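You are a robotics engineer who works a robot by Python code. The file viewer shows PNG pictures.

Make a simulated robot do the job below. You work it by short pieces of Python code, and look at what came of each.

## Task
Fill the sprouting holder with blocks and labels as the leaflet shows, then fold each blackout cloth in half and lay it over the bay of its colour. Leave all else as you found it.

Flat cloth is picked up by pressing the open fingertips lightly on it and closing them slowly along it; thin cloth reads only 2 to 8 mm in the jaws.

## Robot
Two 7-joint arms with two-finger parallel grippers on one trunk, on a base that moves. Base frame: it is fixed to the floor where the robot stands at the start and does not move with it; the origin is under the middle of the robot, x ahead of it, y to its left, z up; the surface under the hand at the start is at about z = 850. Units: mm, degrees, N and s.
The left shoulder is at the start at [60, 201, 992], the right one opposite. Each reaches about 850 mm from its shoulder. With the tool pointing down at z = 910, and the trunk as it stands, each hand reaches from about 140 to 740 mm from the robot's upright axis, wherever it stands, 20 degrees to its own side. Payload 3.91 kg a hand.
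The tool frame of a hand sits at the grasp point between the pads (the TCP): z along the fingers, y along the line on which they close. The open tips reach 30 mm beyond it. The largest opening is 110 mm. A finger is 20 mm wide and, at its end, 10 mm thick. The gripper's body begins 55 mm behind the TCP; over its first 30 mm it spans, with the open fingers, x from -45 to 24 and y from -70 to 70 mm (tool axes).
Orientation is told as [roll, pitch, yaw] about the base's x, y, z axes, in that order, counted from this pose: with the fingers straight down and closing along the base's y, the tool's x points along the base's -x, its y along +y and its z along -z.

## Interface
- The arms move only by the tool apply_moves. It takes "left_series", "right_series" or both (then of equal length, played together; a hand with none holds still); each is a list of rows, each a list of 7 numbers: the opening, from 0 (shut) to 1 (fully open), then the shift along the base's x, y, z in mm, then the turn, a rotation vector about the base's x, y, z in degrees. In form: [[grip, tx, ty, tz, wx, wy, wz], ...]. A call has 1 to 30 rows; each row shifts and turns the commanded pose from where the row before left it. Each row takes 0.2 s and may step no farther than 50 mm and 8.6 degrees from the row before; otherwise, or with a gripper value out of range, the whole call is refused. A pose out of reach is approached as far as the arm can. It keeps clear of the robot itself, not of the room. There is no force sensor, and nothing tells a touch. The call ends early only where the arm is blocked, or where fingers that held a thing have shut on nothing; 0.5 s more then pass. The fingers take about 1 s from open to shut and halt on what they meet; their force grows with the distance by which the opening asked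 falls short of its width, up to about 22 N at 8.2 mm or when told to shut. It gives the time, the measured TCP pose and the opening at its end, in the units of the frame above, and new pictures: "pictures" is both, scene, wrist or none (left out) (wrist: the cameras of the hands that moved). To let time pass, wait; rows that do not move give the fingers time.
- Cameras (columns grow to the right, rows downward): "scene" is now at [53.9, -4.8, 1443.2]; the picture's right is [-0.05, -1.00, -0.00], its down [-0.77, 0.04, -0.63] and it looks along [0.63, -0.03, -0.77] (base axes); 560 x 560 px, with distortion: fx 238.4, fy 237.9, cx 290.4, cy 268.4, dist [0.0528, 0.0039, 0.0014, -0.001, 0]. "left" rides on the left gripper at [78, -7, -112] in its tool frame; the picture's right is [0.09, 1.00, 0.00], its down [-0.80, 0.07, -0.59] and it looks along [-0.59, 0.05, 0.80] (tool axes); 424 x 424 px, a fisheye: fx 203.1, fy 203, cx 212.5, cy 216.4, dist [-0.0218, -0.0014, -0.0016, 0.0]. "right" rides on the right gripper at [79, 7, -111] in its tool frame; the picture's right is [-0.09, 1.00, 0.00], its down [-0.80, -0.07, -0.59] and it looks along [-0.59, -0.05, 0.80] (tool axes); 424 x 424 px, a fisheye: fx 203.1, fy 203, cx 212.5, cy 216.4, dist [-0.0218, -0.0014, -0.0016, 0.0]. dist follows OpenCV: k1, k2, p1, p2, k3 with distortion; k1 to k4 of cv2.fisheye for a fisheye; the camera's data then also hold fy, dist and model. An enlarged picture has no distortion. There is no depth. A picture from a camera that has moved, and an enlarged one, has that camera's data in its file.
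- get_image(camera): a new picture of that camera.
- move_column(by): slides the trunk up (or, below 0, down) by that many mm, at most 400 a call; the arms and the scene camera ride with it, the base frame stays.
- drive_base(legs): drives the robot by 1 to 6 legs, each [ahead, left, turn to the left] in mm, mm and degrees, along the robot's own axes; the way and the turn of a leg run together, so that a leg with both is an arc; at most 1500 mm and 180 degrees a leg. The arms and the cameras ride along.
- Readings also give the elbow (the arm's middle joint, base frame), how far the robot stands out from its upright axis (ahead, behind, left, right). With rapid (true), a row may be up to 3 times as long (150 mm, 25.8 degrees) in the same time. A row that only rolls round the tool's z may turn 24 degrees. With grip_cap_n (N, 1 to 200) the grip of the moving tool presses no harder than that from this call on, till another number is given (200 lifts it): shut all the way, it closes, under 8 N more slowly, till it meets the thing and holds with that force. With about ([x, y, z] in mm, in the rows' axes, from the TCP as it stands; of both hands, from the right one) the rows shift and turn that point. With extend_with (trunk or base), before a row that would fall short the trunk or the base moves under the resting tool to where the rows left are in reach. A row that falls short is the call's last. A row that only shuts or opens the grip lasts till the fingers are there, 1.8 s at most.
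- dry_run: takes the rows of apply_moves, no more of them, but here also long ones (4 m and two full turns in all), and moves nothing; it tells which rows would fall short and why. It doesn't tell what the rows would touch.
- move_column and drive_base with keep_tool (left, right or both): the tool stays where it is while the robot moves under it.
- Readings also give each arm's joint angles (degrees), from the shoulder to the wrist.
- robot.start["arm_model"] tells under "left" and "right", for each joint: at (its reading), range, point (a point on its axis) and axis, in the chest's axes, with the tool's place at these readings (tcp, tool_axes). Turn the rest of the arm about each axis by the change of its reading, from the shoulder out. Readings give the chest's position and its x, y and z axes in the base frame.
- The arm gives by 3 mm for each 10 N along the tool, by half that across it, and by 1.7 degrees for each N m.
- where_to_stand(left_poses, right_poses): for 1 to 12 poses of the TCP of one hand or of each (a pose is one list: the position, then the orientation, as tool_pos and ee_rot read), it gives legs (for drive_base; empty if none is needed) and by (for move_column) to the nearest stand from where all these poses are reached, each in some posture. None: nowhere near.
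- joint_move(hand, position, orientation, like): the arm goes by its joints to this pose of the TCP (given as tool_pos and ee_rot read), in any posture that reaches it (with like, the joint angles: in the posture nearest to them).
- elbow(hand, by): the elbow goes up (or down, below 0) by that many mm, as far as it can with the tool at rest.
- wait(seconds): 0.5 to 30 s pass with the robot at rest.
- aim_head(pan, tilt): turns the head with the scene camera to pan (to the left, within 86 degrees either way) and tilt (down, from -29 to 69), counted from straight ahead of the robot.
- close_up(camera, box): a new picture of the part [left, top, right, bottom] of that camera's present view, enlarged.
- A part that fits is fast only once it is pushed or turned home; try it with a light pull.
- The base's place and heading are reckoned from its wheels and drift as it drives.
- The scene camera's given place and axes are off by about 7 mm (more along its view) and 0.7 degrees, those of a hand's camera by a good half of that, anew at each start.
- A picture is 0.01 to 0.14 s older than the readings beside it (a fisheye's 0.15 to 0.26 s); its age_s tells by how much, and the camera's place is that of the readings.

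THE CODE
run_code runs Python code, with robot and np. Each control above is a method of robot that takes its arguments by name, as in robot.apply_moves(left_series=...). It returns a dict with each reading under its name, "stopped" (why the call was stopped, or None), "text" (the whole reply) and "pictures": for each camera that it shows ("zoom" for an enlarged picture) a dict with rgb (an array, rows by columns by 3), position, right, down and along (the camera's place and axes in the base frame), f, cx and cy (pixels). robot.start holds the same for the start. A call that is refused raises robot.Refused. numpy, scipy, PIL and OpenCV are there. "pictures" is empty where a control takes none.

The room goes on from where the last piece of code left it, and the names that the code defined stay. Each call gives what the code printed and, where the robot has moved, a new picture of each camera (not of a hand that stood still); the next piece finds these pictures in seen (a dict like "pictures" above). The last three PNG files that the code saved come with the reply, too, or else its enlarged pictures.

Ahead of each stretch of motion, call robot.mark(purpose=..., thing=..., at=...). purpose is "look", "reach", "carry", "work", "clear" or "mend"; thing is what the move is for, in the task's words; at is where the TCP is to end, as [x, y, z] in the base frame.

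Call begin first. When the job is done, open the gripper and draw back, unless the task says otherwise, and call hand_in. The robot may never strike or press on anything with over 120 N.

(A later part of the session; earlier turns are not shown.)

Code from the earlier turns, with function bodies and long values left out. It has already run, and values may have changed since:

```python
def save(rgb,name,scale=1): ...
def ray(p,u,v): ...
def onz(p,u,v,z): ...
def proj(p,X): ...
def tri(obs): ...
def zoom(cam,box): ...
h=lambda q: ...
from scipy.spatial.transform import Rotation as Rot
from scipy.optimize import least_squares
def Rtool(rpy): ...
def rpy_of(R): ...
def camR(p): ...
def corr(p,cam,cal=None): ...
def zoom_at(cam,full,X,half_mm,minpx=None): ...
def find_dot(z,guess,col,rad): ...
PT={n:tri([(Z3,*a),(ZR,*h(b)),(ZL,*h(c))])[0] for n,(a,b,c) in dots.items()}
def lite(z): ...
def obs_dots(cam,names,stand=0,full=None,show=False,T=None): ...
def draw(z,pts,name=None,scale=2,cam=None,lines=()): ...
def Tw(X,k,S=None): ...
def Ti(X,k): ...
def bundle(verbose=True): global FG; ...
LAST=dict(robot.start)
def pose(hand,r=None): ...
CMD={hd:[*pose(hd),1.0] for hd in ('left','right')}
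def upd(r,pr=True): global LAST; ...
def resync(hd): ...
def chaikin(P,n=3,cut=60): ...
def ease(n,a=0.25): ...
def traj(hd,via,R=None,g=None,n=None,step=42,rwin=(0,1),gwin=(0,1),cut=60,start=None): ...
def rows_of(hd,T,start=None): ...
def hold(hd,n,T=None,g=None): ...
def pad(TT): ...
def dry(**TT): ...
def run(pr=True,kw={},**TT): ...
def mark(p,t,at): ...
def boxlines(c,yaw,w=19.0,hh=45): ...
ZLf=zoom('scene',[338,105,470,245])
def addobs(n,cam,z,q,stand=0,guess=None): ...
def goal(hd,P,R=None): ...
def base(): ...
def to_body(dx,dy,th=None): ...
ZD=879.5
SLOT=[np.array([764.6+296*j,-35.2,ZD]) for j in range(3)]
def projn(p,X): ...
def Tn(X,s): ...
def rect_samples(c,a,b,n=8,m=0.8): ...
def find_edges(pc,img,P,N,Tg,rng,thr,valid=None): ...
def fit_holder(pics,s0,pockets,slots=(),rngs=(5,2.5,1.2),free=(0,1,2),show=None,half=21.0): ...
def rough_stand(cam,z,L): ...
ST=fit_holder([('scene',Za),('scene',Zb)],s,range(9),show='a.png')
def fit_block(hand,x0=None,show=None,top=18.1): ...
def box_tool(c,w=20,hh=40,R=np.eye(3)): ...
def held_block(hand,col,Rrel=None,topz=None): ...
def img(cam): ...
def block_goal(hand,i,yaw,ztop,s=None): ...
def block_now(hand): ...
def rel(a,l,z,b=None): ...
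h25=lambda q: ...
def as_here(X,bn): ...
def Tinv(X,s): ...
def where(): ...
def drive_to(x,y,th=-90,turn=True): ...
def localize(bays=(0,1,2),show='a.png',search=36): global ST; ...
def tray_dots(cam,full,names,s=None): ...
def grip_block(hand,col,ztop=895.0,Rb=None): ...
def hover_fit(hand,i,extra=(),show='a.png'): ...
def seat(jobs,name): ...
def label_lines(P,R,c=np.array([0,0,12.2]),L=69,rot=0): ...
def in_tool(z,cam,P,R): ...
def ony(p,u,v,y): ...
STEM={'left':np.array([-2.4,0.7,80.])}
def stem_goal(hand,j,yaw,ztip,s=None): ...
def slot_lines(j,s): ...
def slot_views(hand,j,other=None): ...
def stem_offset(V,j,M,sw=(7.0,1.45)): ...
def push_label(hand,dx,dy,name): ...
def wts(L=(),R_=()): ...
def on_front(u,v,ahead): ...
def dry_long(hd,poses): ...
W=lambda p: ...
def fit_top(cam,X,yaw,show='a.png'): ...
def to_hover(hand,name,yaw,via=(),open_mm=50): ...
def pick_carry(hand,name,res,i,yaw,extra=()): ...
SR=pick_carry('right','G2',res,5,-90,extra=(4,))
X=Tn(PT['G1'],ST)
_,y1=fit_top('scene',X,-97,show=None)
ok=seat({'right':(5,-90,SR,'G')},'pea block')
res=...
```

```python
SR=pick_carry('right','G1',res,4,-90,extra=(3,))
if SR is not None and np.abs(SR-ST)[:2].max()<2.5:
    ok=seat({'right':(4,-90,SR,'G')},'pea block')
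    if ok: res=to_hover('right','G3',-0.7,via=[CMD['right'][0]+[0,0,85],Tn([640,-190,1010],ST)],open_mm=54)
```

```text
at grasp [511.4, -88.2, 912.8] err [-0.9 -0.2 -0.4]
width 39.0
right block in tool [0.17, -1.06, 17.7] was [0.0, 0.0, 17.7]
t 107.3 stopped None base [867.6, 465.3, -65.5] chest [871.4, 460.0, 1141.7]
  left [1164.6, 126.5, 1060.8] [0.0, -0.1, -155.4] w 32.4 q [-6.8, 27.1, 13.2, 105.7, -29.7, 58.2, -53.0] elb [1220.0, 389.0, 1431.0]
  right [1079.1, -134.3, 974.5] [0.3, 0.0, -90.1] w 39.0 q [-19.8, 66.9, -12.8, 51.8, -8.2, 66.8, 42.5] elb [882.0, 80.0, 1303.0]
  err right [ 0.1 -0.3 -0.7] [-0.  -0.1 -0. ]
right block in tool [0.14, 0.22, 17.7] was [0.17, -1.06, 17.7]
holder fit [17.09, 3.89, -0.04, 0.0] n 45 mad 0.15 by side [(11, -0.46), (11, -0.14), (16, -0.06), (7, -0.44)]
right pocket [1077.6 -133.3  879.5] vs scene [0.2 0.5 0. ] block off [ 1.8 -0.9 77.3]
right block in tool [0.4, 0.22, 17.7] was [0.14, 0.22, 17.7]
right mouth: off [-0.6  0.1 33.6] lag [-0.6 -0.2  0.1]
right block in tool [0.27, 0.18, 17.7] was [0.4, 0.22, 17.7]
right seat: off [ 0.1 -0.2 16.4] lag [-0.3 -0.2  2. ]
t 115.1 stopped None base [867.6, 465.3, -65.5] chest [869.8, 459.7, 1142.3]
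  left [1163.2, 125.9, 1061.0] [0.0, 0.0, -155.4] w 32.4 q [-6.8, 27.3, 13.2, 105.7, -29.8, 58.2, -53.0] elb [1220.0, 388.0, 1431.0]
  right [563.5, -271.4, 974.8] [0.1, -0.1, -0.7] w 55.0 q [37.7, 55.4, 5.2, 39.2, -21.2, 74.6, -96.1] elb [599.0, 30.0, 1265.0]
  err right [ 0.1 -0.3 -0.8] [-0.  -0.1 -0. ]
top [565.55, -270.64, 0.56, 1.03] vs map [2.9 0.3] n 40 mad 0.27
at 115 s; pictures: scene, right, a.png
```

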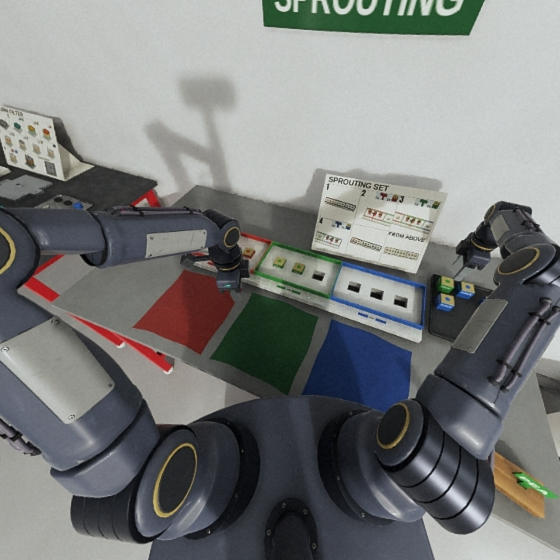

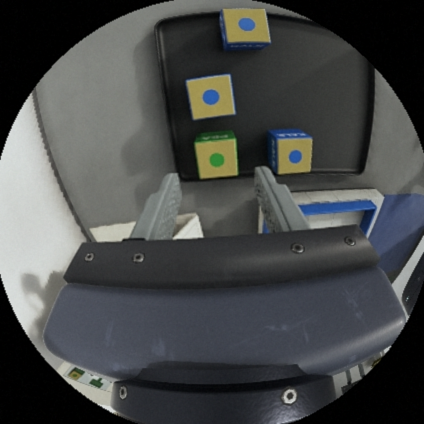

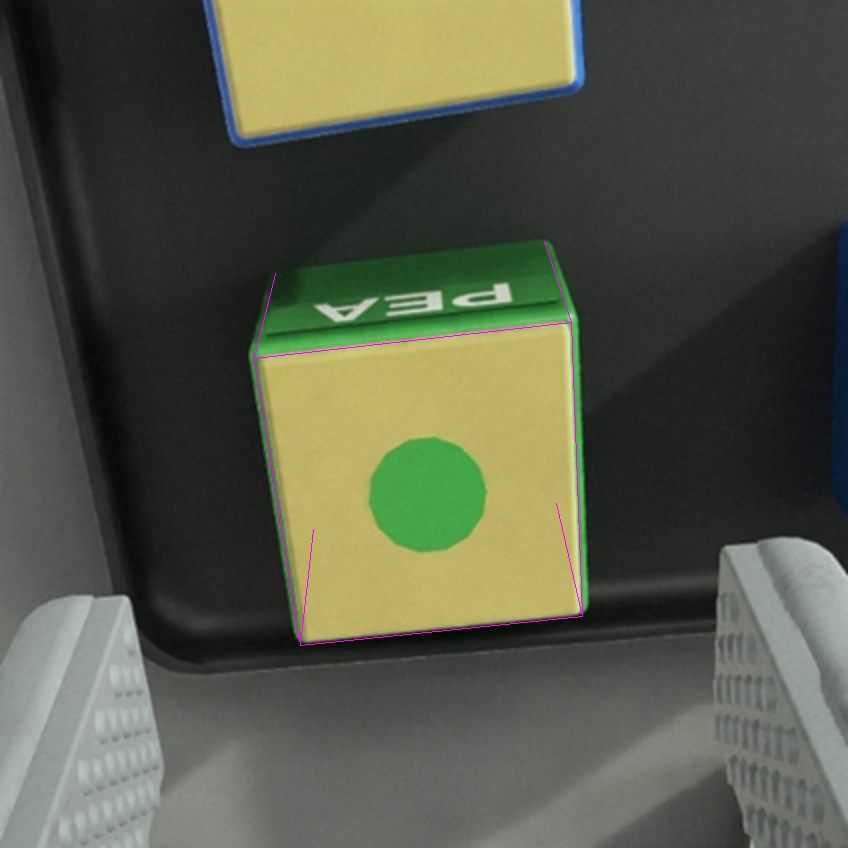

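```python
def shifted(z,cam,s):
    pc=corr(z,cam); q=dict(pc); q['position']=Tinv(pc['position'],s); Rz=Rot.from_euler('z',-s[2],degrees=True).as_matrix()
    for k_ in ('right','down','along'): q[k_]=Rz@pc[k_]
    return q
Sn=shifted(img('scene'),'scene',ST); Lf=corr(ZLf,'scene')
lb=tri([(Sn,421,273),(Lf,*h((311,1092)))])[0]; lt=tri([(Sn,447,192),(Lf,*h((957,492)))])[0]; print('leaflet',lb,lt,tri([(Sn,327,174),(Lf,*h((476,35)))])[0])
if lb[1]<-270 and lt[1]<-380:
    SR=pick_carry('right','G3',res,3,0)
    if SR is not None and np.abs(SR-ST)[:2].max()<2.5:
        ok=seat({'right':(3,0,SR,'G')},'pea block')
        if ok:
            XL=Tn([411.3,229.0,985],ST); g=goal('right',XL,Rtool([0,0,-12.3]))
            T=traj('right',[CMD['right'][0]+[0,0,95],Tn([580,-20,1025],ST),g[0]+[0,0,45],g[0]],g[1],g=0.3,cut=90,gwin=(0.2,0.8))
            r=dry(right=T)
            if 'every row' in r['text']:
                mark('reach','pea label',[XL[0],XL[1],934]); run(right=T)
                zLab=zoom_at('right',img('right'),[XL[0],XL[1],895],45); save(zLab['rgb'],'a.png',2)
```

```text
leaflet [ 624.4 -304.1  867.7] [ 651.2 -464.6 1112.8] [1063.7 -431.5 1115. ]
at grasp [564.9, -270.8, 912.6] err [-0.5 -0.5 -1.2]
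width 39.0
right block in tool [1.57, 0.27, 17.9] was [0.0, 0.0, 17.9]
t 121.5 stopped None base [867.6, 465.3, -65.5] chest [871.0, 459.9, 1142.3]
  left [1164.3, 126.3, 1060.9] [0.0, 0.0, -155.4] w 32.4 q [-6.8, 27.2, 13.2, 105.7, -29.8, 58.2, -53.0] elb [1220.0, 388.0, 1431.0]
  right [998.4, -134.6, 975.1] [0.0, 0.1, 0.4] w 39.0 q [-6.6, 56.2, 3.2, 68.0, -25.9, 61.5, -43.6] elb [797.0, 56.0, 1330.0]
  err right [-0.9 -0.8 -0.7] [-0.  -0.   0.3]
right block in tool [1.61, 0.2, 17.9] was [1.57, 0.27, 17.9]
holder fit [15.71, 3.48, -0.04, 0.0] n 12 mad 0.02 by side [(0, None), (8, -0.01), (2, 0.0), (2, 0.06)]
right pocket [ 996.2 -133.6  879.5] vs scene [-1.1  0.1  0. ] block off [ 0.5 -0.8 77.7]
right block in tool [1.66, 0.15, 17.9] was [1.61, 0.2, 17.9]
right mouth: off [-0.2 -0.3 32.8] lag [-0.1 -0.3 -0.7]
right block in tool [1.68, 0.14, 17.9] was [1.66, 0.15, 17.9]
right seat: off [ 0.4 -0.1 16.5] lag [ 0.3 -0.4  1.3]
dry 24 rows: every row is in reach
t 130.0 stopped None base [867.6, 465.3, -65.5] chest [869.6, 461.1, 1142.3]
  left [1163.5, 126.2, 1061.0] [0.0, 0.0, -155.4] w 32.4 q [-6.7, 27.5, 13.2, 105.4, -29.8, 58.2, -53.1] elb [1220.0, 387.0, 1430.0]
  right [427.6, 232.1, 986.2] [-0.1, -0.2, -12.6] w 32.0 q [56.0, 3.8, -43.7, 124.7, 10.9, 33.3, -160.0] elb [596.0, 257.0, 1453.0]
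  err right [-1.6 -0.6 -0.3] [-0.1 -0.1 -0.1]
at 130 s; pictures: scene, right, a.png
```

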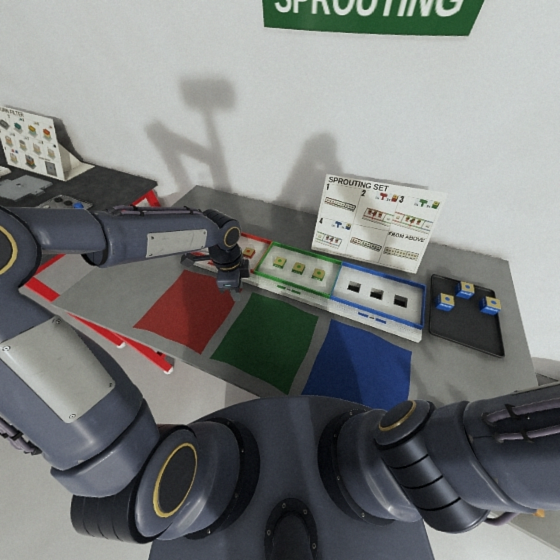

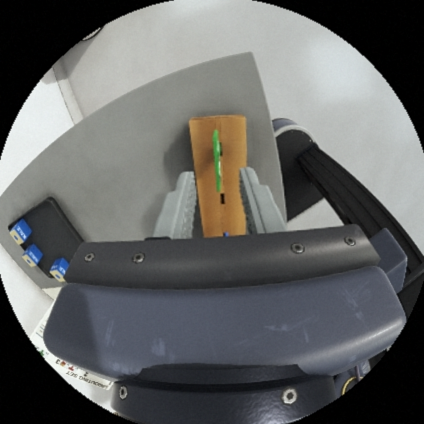

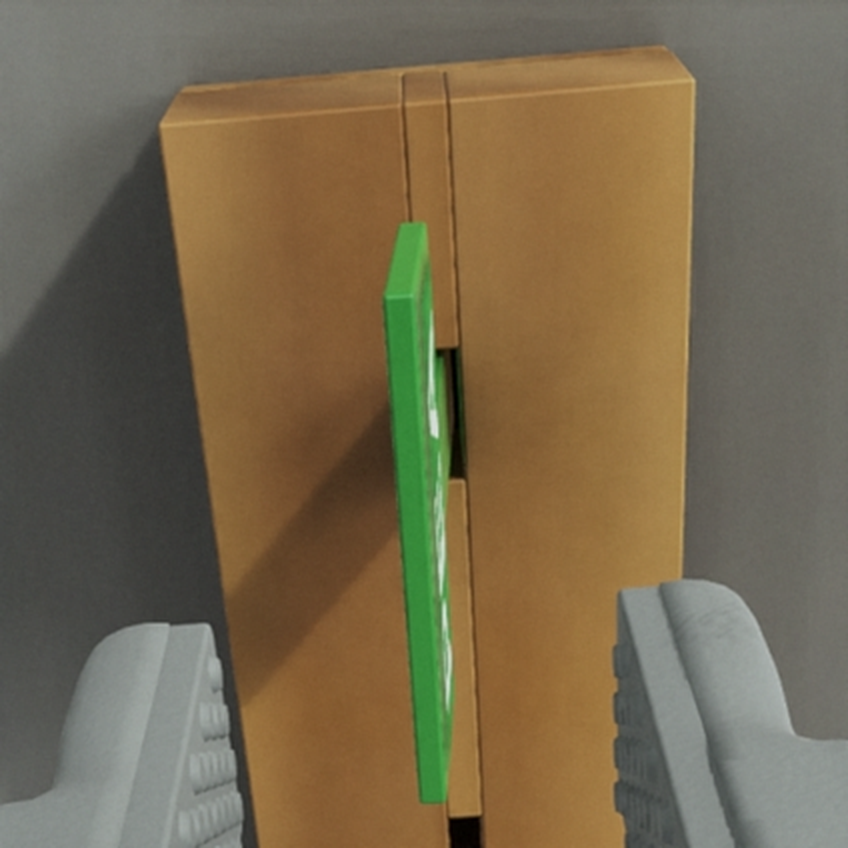

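```python
def label_target(z,cam,top,slot,seamL,seamR):
    pc=corr(z,cam); a,b_=[onz(pc,*h(q),922) for q in top]; e=[onz(pc,*h(q),875) for q in slot]; L=[onz(pc,*h(q),875) for q in seamL]; R_=[onz(pc,*h(q),875) for q in seamR]
    m0,m1=(L[0]+R_[0])/2,(L[1]+R_[1])/2; d=(m1-m0)/np.linalg.norm(m1-m0); c=m0+d*(((e[0]+e[1])/2-m0)@d)
    print('top centre',(a+b_)/2,'len',np.linalg.norm(a-b_).round(1),'slot centre',c,'len',np.linalg.norm(e[0]-e[1]).round(1),'width',np.linalg.norm(L[0]-R_[0]).round(1),'yaw',np.degrees(np.arctan2(d[1],d[0])).round(1))
    return c,np.degrees(np.arctan2(d[1],d[0]))
c,yw=label_target(zLab,'right',[(399,297),(433,802)],[(459,349),(467,479)],[(403,103),(449,817)],[(448,99),(481,817)])
def pick_label(hand,c,yw):
    g=goal(hand,[c[0],c[1],933.8],Rtool([0,0,yw])); run(**{hand:traj(hand,g[0],g[1],n=4)})
    run(pr=False,**{hand:hold(hand,1,g=0.0)}); print('w',LAST[hand+'_width'],LAST[hand+'_tool_pos'])
pick_label('right',c,yw)
P,R=pose('right'); zG=zoom_at('right',img('right'),P+R@[0,0,45],42); save(zG['rgb'],'a.png',2); PG=(P,R)
```

```text
top centre [429.5 231.9 922. ] len 53.8 slot centre [430.2 235.6 875. ] len 16.0 width 5.0 yaw -13.3
t 131.8 stopped None base [867.6, 465.3, -65.5] chest [869.4, 461.0, 1141.3]
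  left [1163.5, 125.9, 1060.7] [0.0, 0.0, -155.4] w 32.4 q [-6.7, 27.4, 13.2, 105.3, -29.7, 58.4, -53.2] elb [1220.0, 387.0, 1430.0]
  right [430.6, 235.5, 933.3] [0.1, -0.3, -13.4] w 32.0 q [71.3, 13.7, -29.8, 126.2, 25.1, 24.2, -172.6] elb [556.0, 224.0, 1424.0]
  err right [-1.2 -0.7 -0.8] [-0.1 -0.4 -0.2]
w 2.0 [431.0, 235.7, 933.6]
at 133 s; pictures: scene, right, a.png
```

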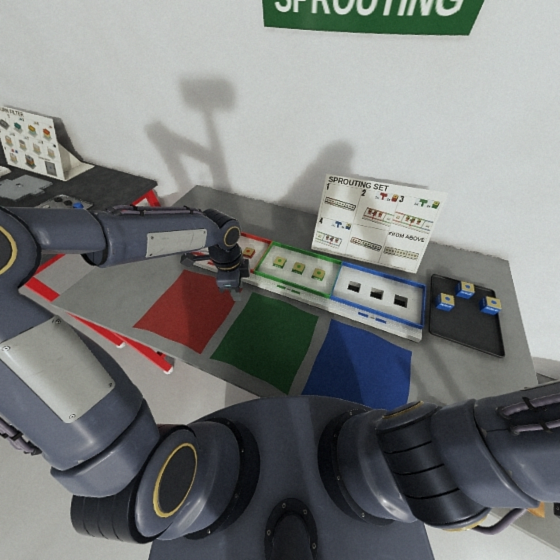

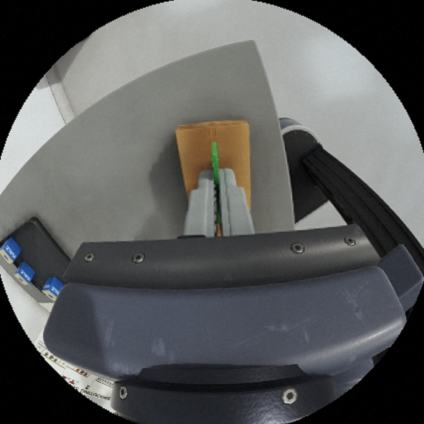

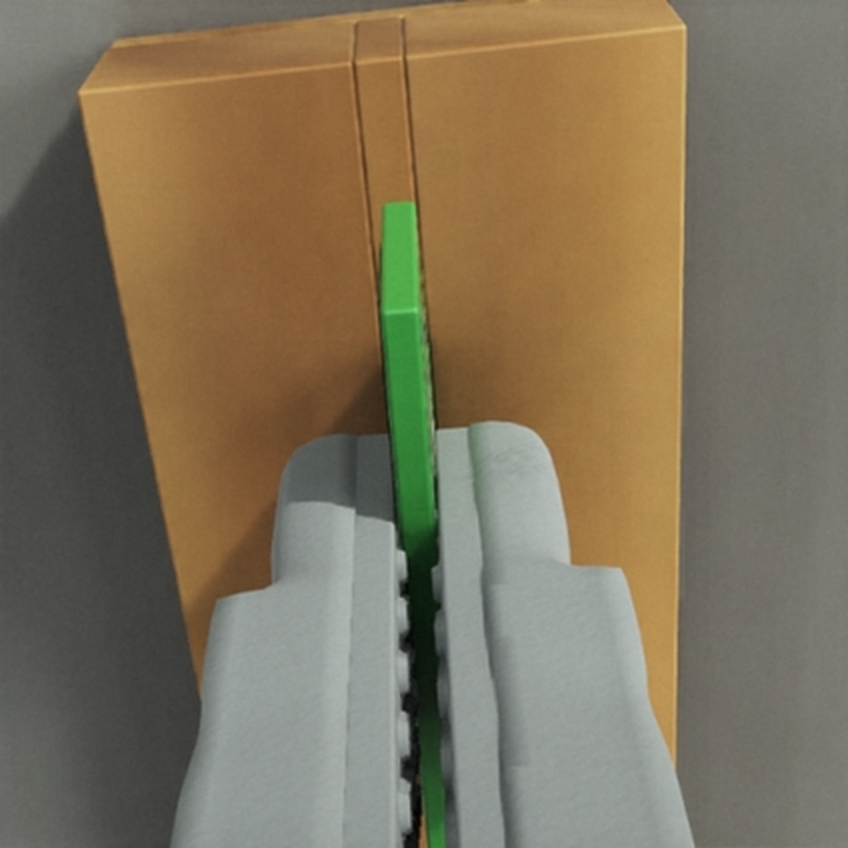

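```python
def stem_from(z,hand,P,R,top,bot,ztop):
    t=in_tool(z,hand,P,R); a=onz(t,*h(top),ztop); b_=onz(t,*h(bot),ztop+28); print('head edge',np.round(a,2).tolist(),np.round(b_,2).tolist())
    return np.array([(a[0]+b_[0])/2-27,b_[1],ztop+67.1])
STEM['right']=stem_from(zG,'right',*PG,(401,311),(399,203),933.6-922.2); print(STEM['right'])
def carry_label(hand,j,yaw,via,name):
    P0,R0_,_=CMD[hand]; T1=[(P0+[0,0,d],R0_,0.) for d in (6,18,34)]
    g=goal(hand,*stem_goal(hand,j,yaw,887))
    T=T1+traj(hand,[P0+[0,0,95]]+via+[g[0]+[0,0,55],g[0]],g[1],start=T1[-1],cut=50,rwin=(0.15,0.9))
    r=dry(**{hand:T})
    if 'every row' in r['text']:
        mark('carry',name,g[0]); run(**{hand:T}); return True
if carry_label('right',1,0,[Tn([580,20,1030],ST)],'pea label'): V=slot_views('right',1,'left')
```

```text
head edge [27.46, 0.45, 11.4] [27.51, 0.45, 39.4]
[ 0.5  0.4 78.5]
dry 28 rows: every row is in reach
t 139.2 stopped None base [867.6, 465.3, -65.5] chest [871.2, 460.2, 1141.7]
  left [1164.6, 126.4, 1060.6] [0.0, -0.1, -155.4] w 32.4 q [-6.8, 27.2, 13.2, 105.7, -29.7, 58.2, -53.1] elb [1220.0, 388.0, 1431.0]
  right [1078.7, -32.3, 964.2] [-0.1, 0.3, 0.1] w 2.0 q [-11.4, 58.8, 16.6, 76.7, -39.0, 60.2, -20.1] elb [824.0, 64.0, 1326.0]
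  err right [-0.  -0.4 -1.8] [-0.1 -0.1 -0. ]
at 139 s; pictures: scene, right, a.png, b.png, c.png
```

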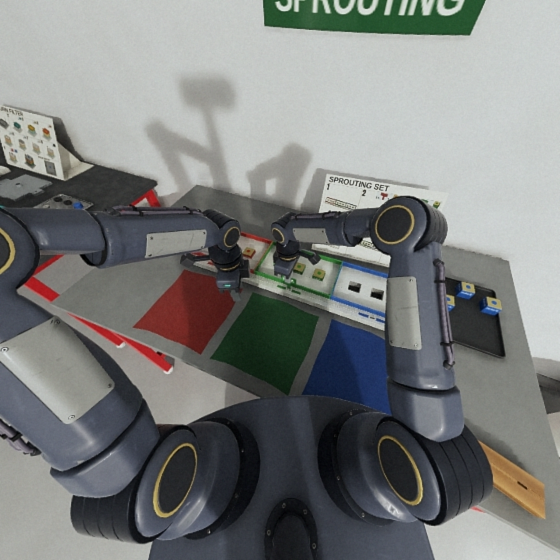

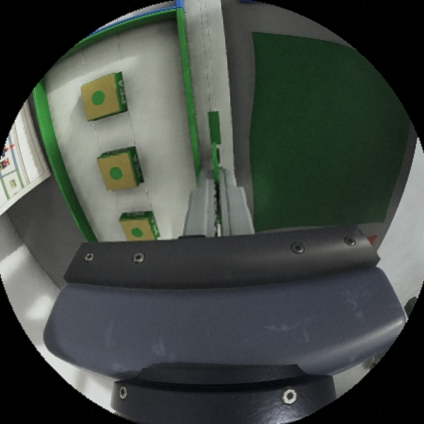

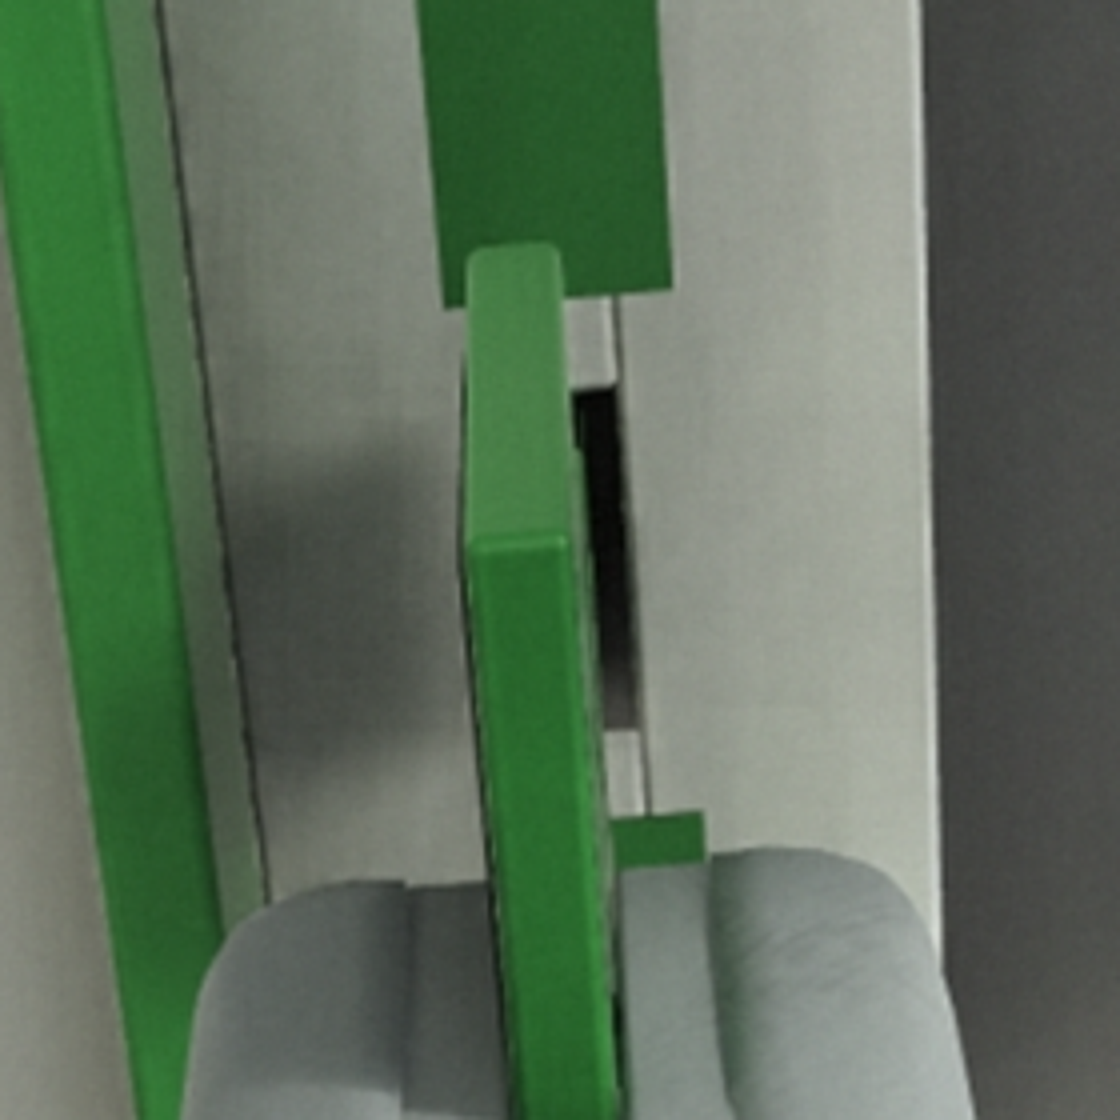

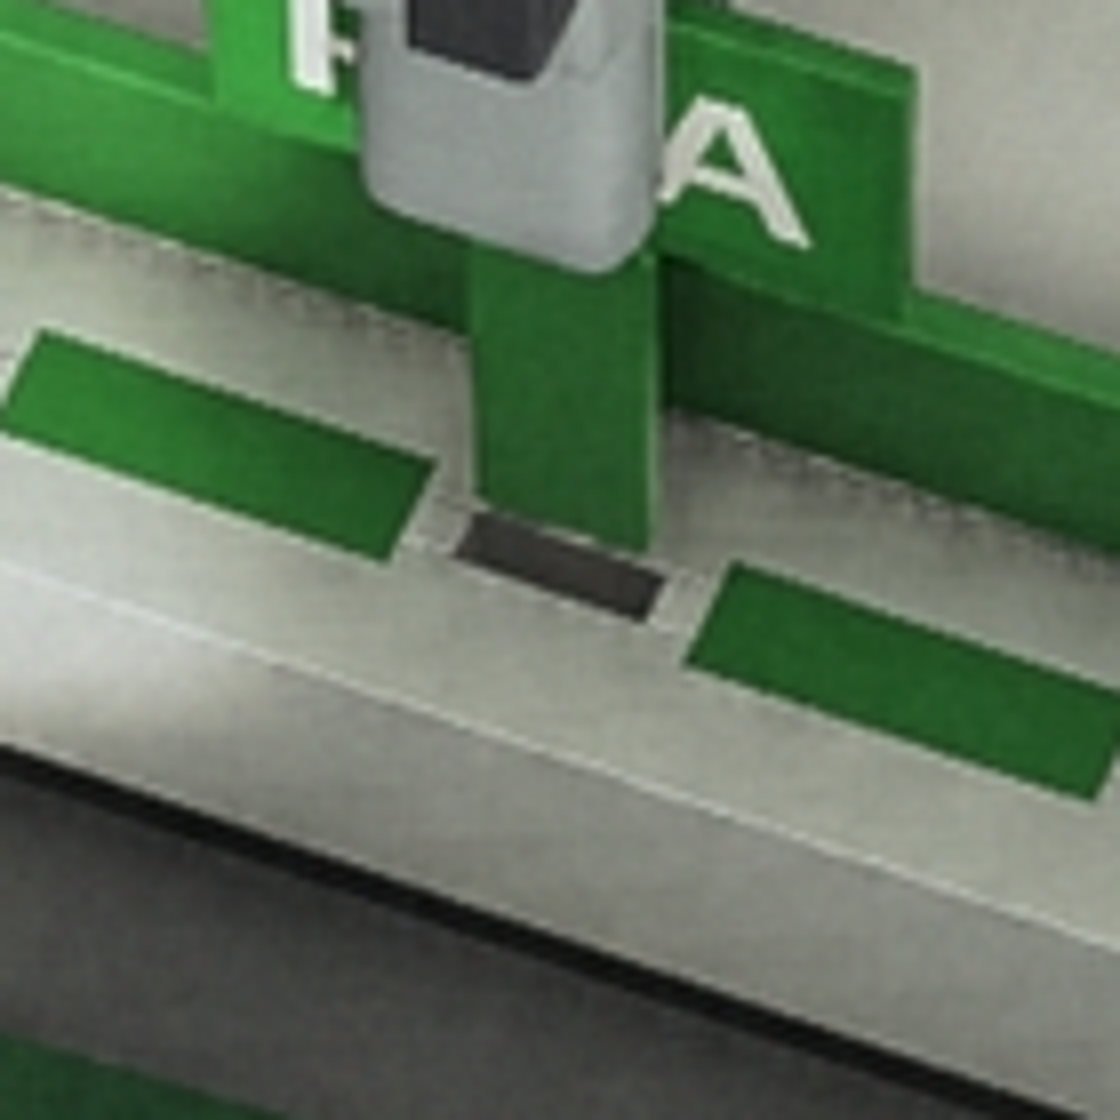

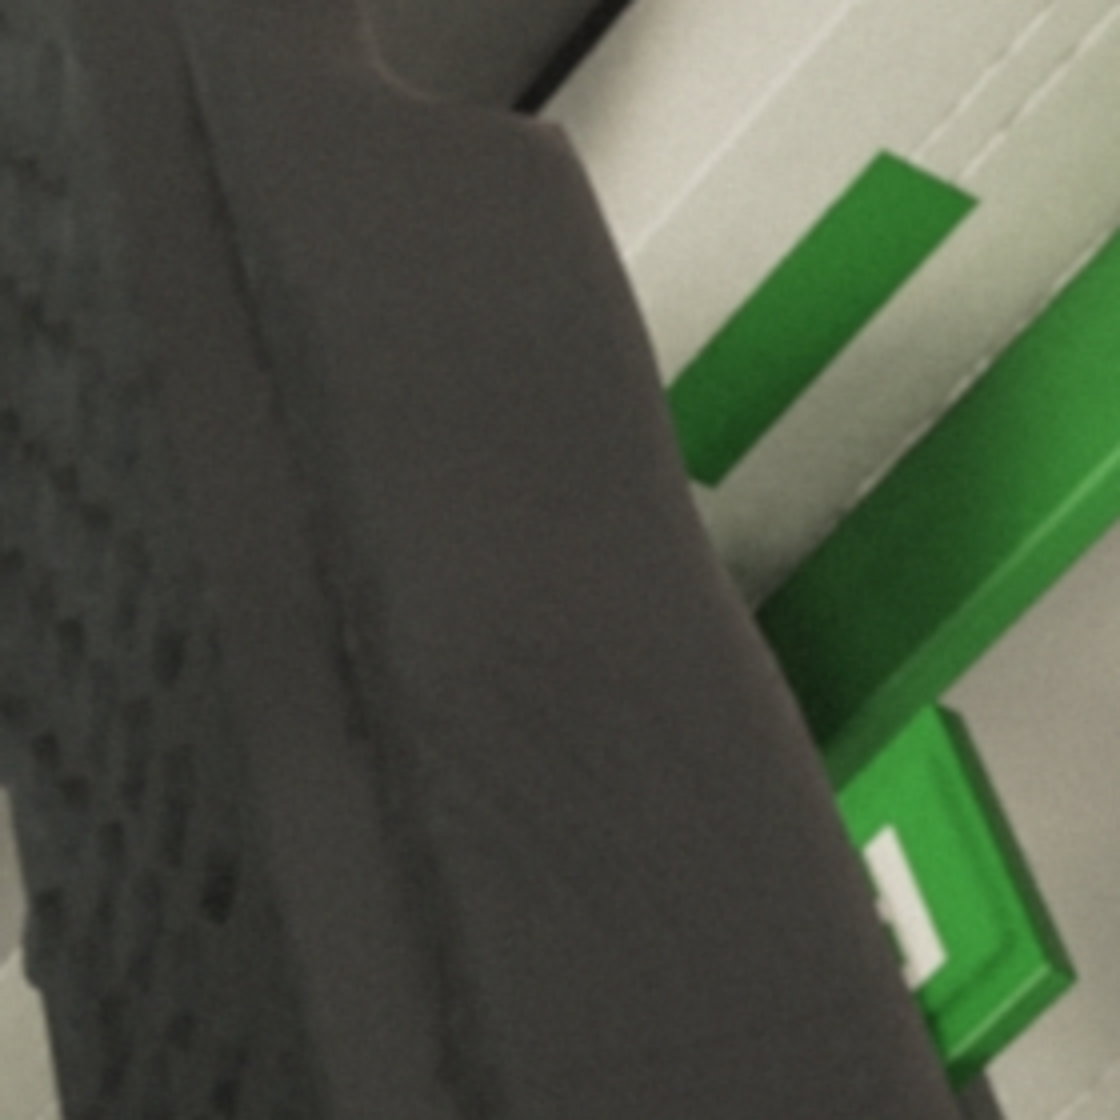

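```python
off=stem_offset(V,1,{'scene':([(1,1,(453,556)),(-1,1,(640,622)),(-1,-1,(667,577)),(1,-1,(478,508))],[(1,1,(476,494)),(-1,1,(644,554))]),
 'right':([(-1,1,(621,386)),(1,1,(641,728))],[(-1,1,(583,449))])})
P,R=pose('right'); print('model',P+R@STEM['right']-Tn(SLOT[1],ST))
if np.abs(off[:2]).max()<2.5 and 3<off[2]<10:
    mark('work','pea label',CMD['right'][0]+[-off[0],-off[1],-30])
    run(right=traj('right',CMD['right'][0]+[-off[0],-off[1],2-off[2]],n=2)); V=slot_views('right',1)
```

```text
scene slot vs map [[0.31, 0.56, 0.0], [0.57, 0.78, 0.0], [0.21, 0.85, 0.0], [0.24, 0.41, 0.0]]
right slot vs map [[0.23, 0.92, 0.0], [0.3, 0.81, 0.0]]
offset [-0.31, -0.91, 6.48] res [[0.13, 0.12, -0.04], [-0.14, -0.11, 0.04], [0.01, -0.0, 0.0]]
model [0.4 0.  6.2]
t 139.9 stopped None base [867.6, 465.3, -65.5] chest [871.2, 460.1, 1141.7]
  left [1164.6, 126.3, 1060.5] [0.0, -0.1, -155.4] w 32.4 q [-6.8, 27.2, 13.2, 105.6, -29.7, 58.2, -53.1] elb [1220.0, 388.0, 1430.0]
  right [1079.4, -32.0, 960.7] [-0.1, 0.3, 0.1] w 2.0 q [-11.4, 59.2, 16.4, 76.7, -39.1, 59.9, -20.0] elb [826.0, 63.0, 1324.0]
  err right [ 0.3 -1.  -0.8] [-0.1 -0.1 -0. ]
at 140 s; pictures: scene, right, a.png, b.png
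```

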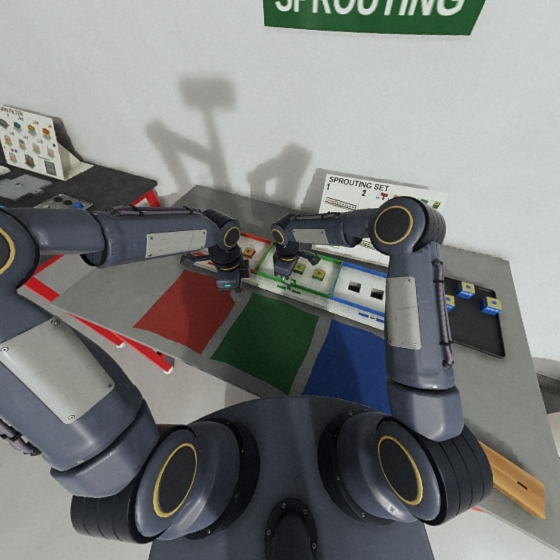

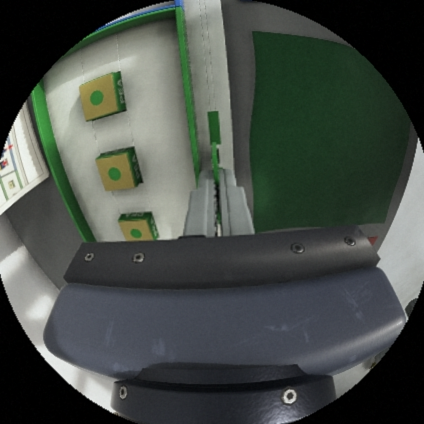

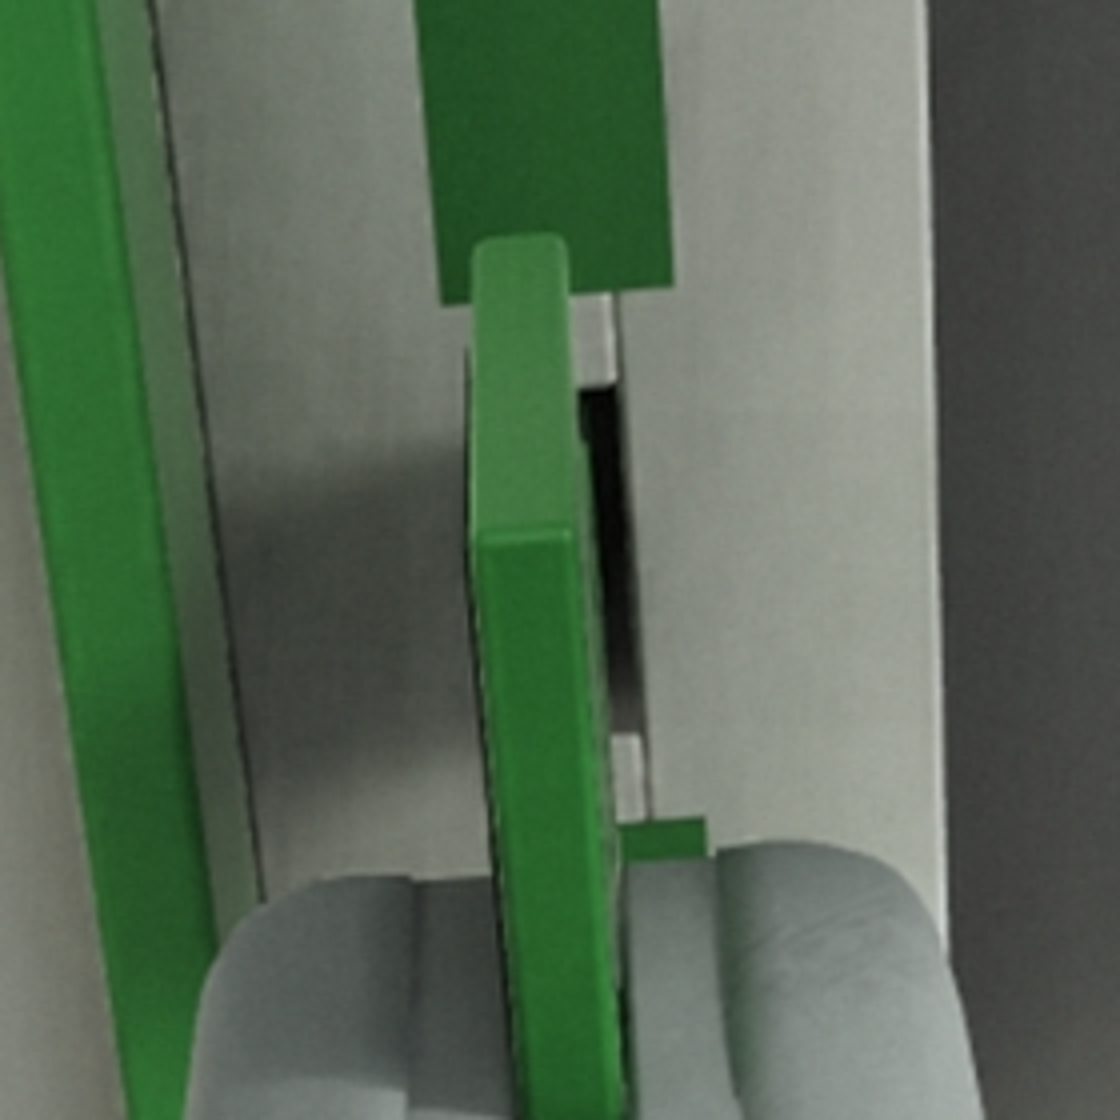

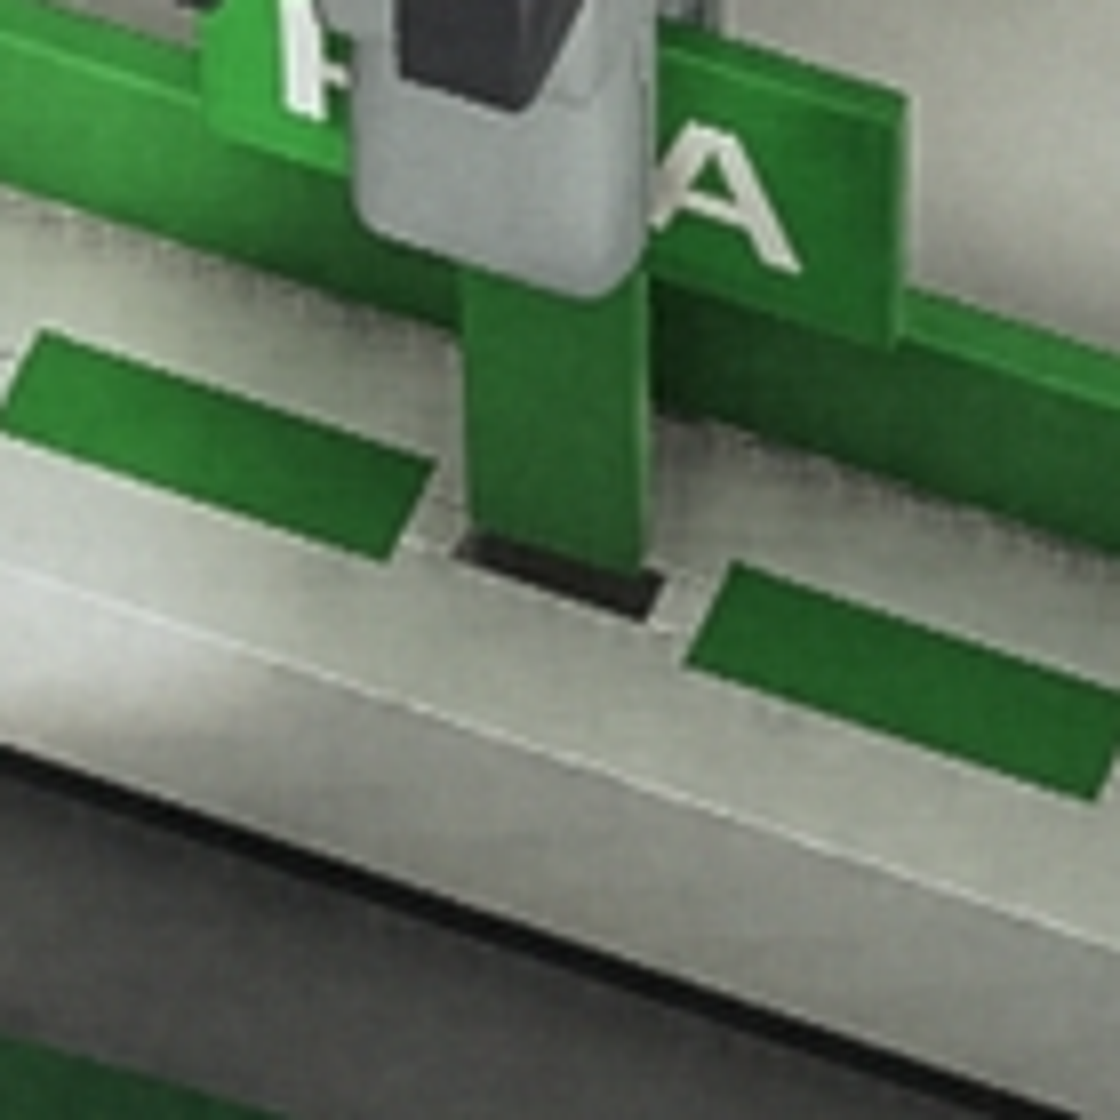

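```python
off=stem_offset(V,1,{'scene':([(1,1,(453,556)),(-1,1,(640,622)),(-1,-1,(667,577))],[(1,1,(467,519)),(-1,1,(635,579))]),
 'right':([(-1,1,(621,384)),(1,1,(644,733))],[(-1,1,(588,440))])})
STEM['right'][2]=pose('right')[0][2]-(ZD+off[2]); print(STEM['right'])
ok=push_label('right',-off[0],-off[1],'pea label')
tipz=pose('right')[0][2]-STEM['right'][2]
if ok and tipz<857:
    mark('clear','pea label',CMD['right'][0]+[0,0,80]); run(pr=False,right=hold('right',1,g=0.2))
V=slot_views('right',1)
```

```text
scene slot vs map [[0.27, 0.55, 0.0], [0.54, 0.77, 0.0], [0.18, 0.84, 0.0]]
right slot vs map [[0.18, 0.83, 0.0], [0.3, 0.83, 0.0]]
offset [0.33, -0.71, 3.19] res [[0.15, 0.11, -0.03], [-0.09, -0.11, 0.05], [-0.06, 0.0, -0.02]]
[ 0.5  0.4 78. ]
lag [-0.5  0.2 -0.4] tip z 875.7899027351343
lag [-0.9 -0.   3. ] tip z 855.4899027351344 pose [1078.2, -31.3, 933.5] w 2.0
at 143 s; pictures: scene, right, a.png, b.png
```

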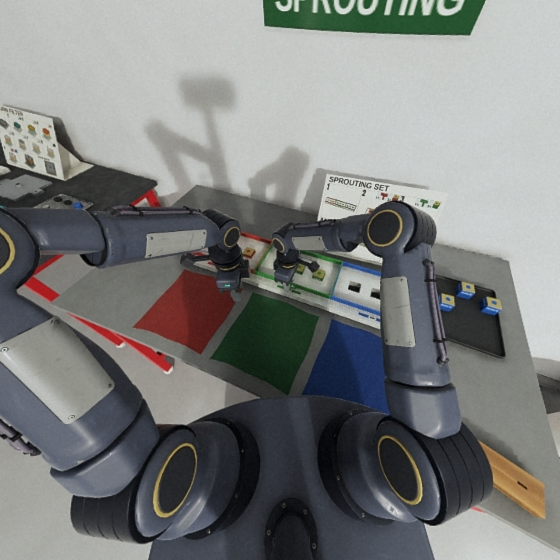

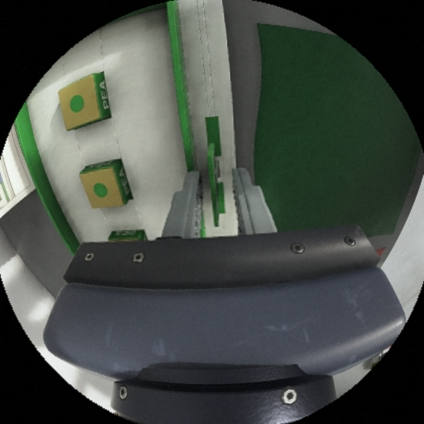

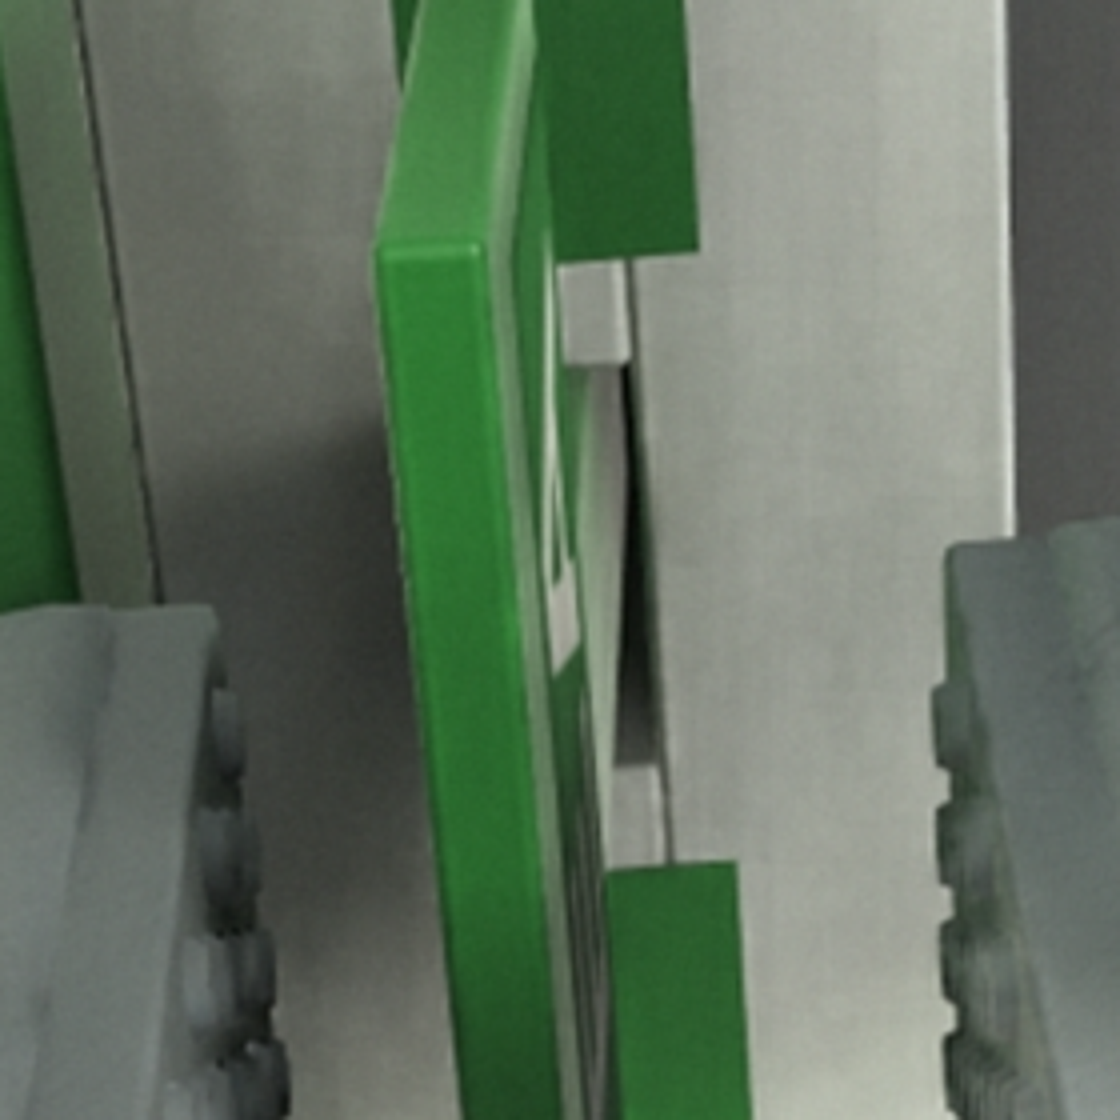

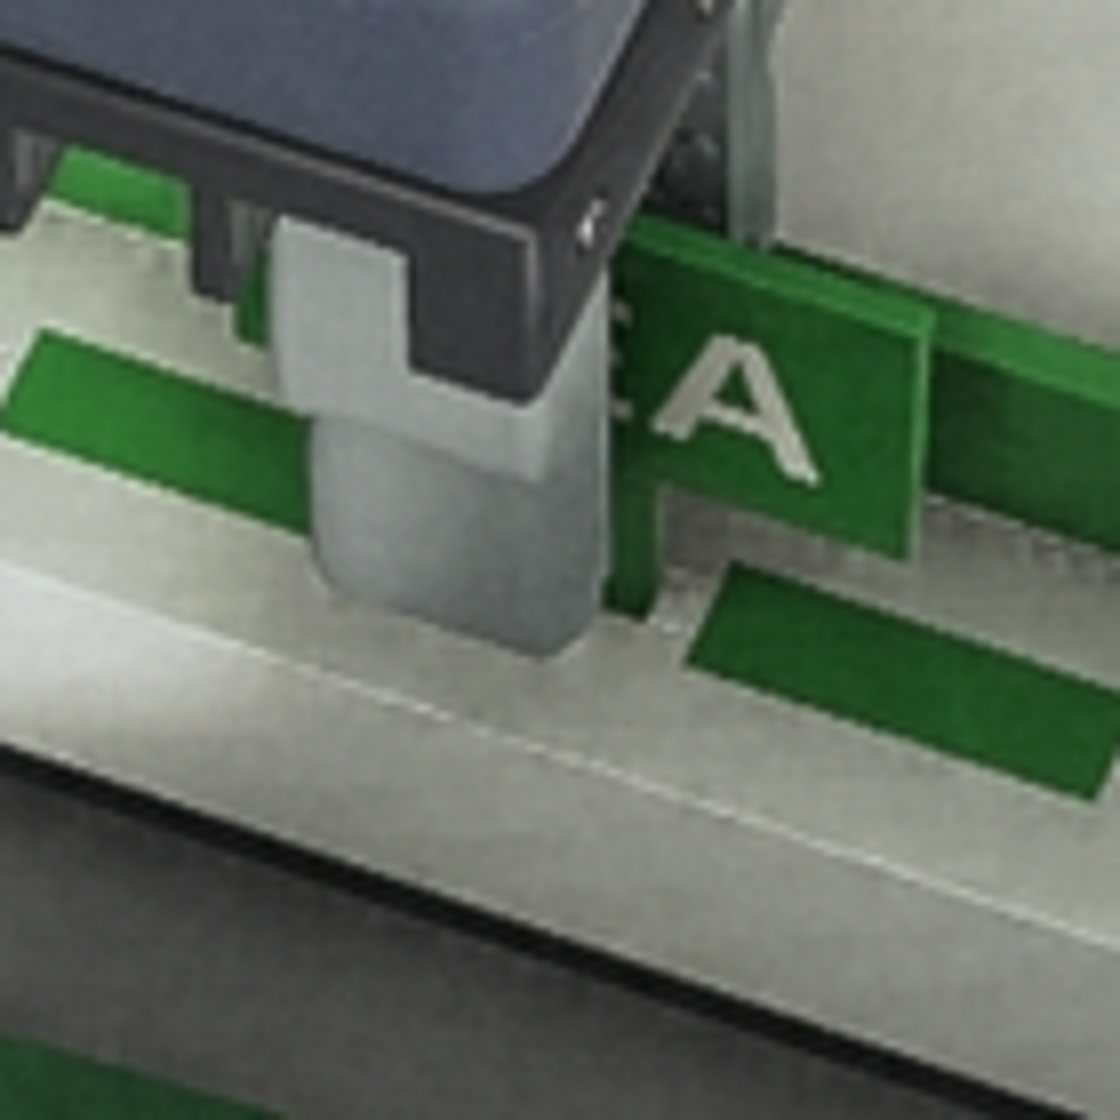

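```python
def do_block(name,yaw,i,up=85):
    res=to_hover('right',name,yaw,via=[CMD['right'][0]+[0,0,up]],open_mm=54)
    if res is None or np.linalg.norm((res[0]-Tn(PT[name],ST))[:2])>4.5 or abs(res[1]-yaw)>6: print('CHECK'); return False
    s=pick_carry('right',name,res,i,0)
    if s is None or np.abs(s-ST)[:2].max()>2.5: print('CHECK2'); return False
    return seat({'right':(i,0,s,name[0])},'kale block')
ok=do_block('B3',-1,2,up=90)
```

```text
t 148.0 stopped None base [867.6, 465.3, -65.5] chest [869.7, 460.0, 1141.4]
  left [1163.4, 125.8, 1060.7] [0.0, 0.0, -155.4] w 32.4 q [-6.7, 27.3, 13.2, 105.5, -29.7, 58.3, -53.1] elb [1220.0, 388.0, 1430.0]
  right [562.9, -191.2, 974.9] [0.2, -0.3, -0.9] w 53.8 q [46.9, 40.8, 15.8, 68.9, -29.7, 62.4, -88.4] elb [557.0, 87.0, 1327.0]
  err right [-0.7 -1.2 -0.8] [-0.  -0.3  0.1]
top [564.57, -190.76, 2.54, 1.03] vs map [1.2 0.1] n 40 mad 0.21
at grasp [564.9, -190.2, 912.6] err [-0.4 -0.6 -1.2]
width 39.0
right block in tool [1.37, 0.18, 17.6] was [0.0, 0.0, 17.6]
t 153.6 stopped None base [867.6, 465.3, -65.5] chest [870.5, 459.9, 1140.7]
  left [1164.0, 126.1, 1060.6] [0.0, 0.0, -155.4] w 32.4 q [-6.8, 27.1, 13.2, 105.6, -29.7, 58.4, -53.1] elb [1220.0, 389.0, 1430.0]
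  right [861.7, -134.9, 974.4] [0.1, -0.3, 0.0] w 39.0 q [14.3, 43.9, 14.9, 84.5, -36.6, 57.0, -47.3] elb [681.0, 60.0, 1350.0]
  err right [-1.2 -1.6 -1.4] [ 0.2 -0.4  0.1]
right block in tool [1.26, 0.17, 17.6] was [1.37, 0.18, 17.6]
holder fit [15.7, 3.45, -0.04, 0.0] n 14 mad 0.03 by side [(0, None), (8, -0.01), (3, 0.07), (3, 0.33)]
right pocket [ 860.2 -133.6  879.5] vs scene [-1.1  0.1  0. ] block off [ 0.3 -1.1 77.3]
right block in tool [0.99, 0.36, 17.6] was [1.26, 0.17, 17.6]
right mouth: off [ 0.8  0.7 33.6] lag [0.5 0.6 0.1]
right block in tool [1.17, 0.19, 17.6] was [0.99, 0.36, 17.6]
right seat: off [ 0.3 -0.7 16.5] lag [1.  0.1 2.1]
at 157 s; pictures: scene, right, a.png
```

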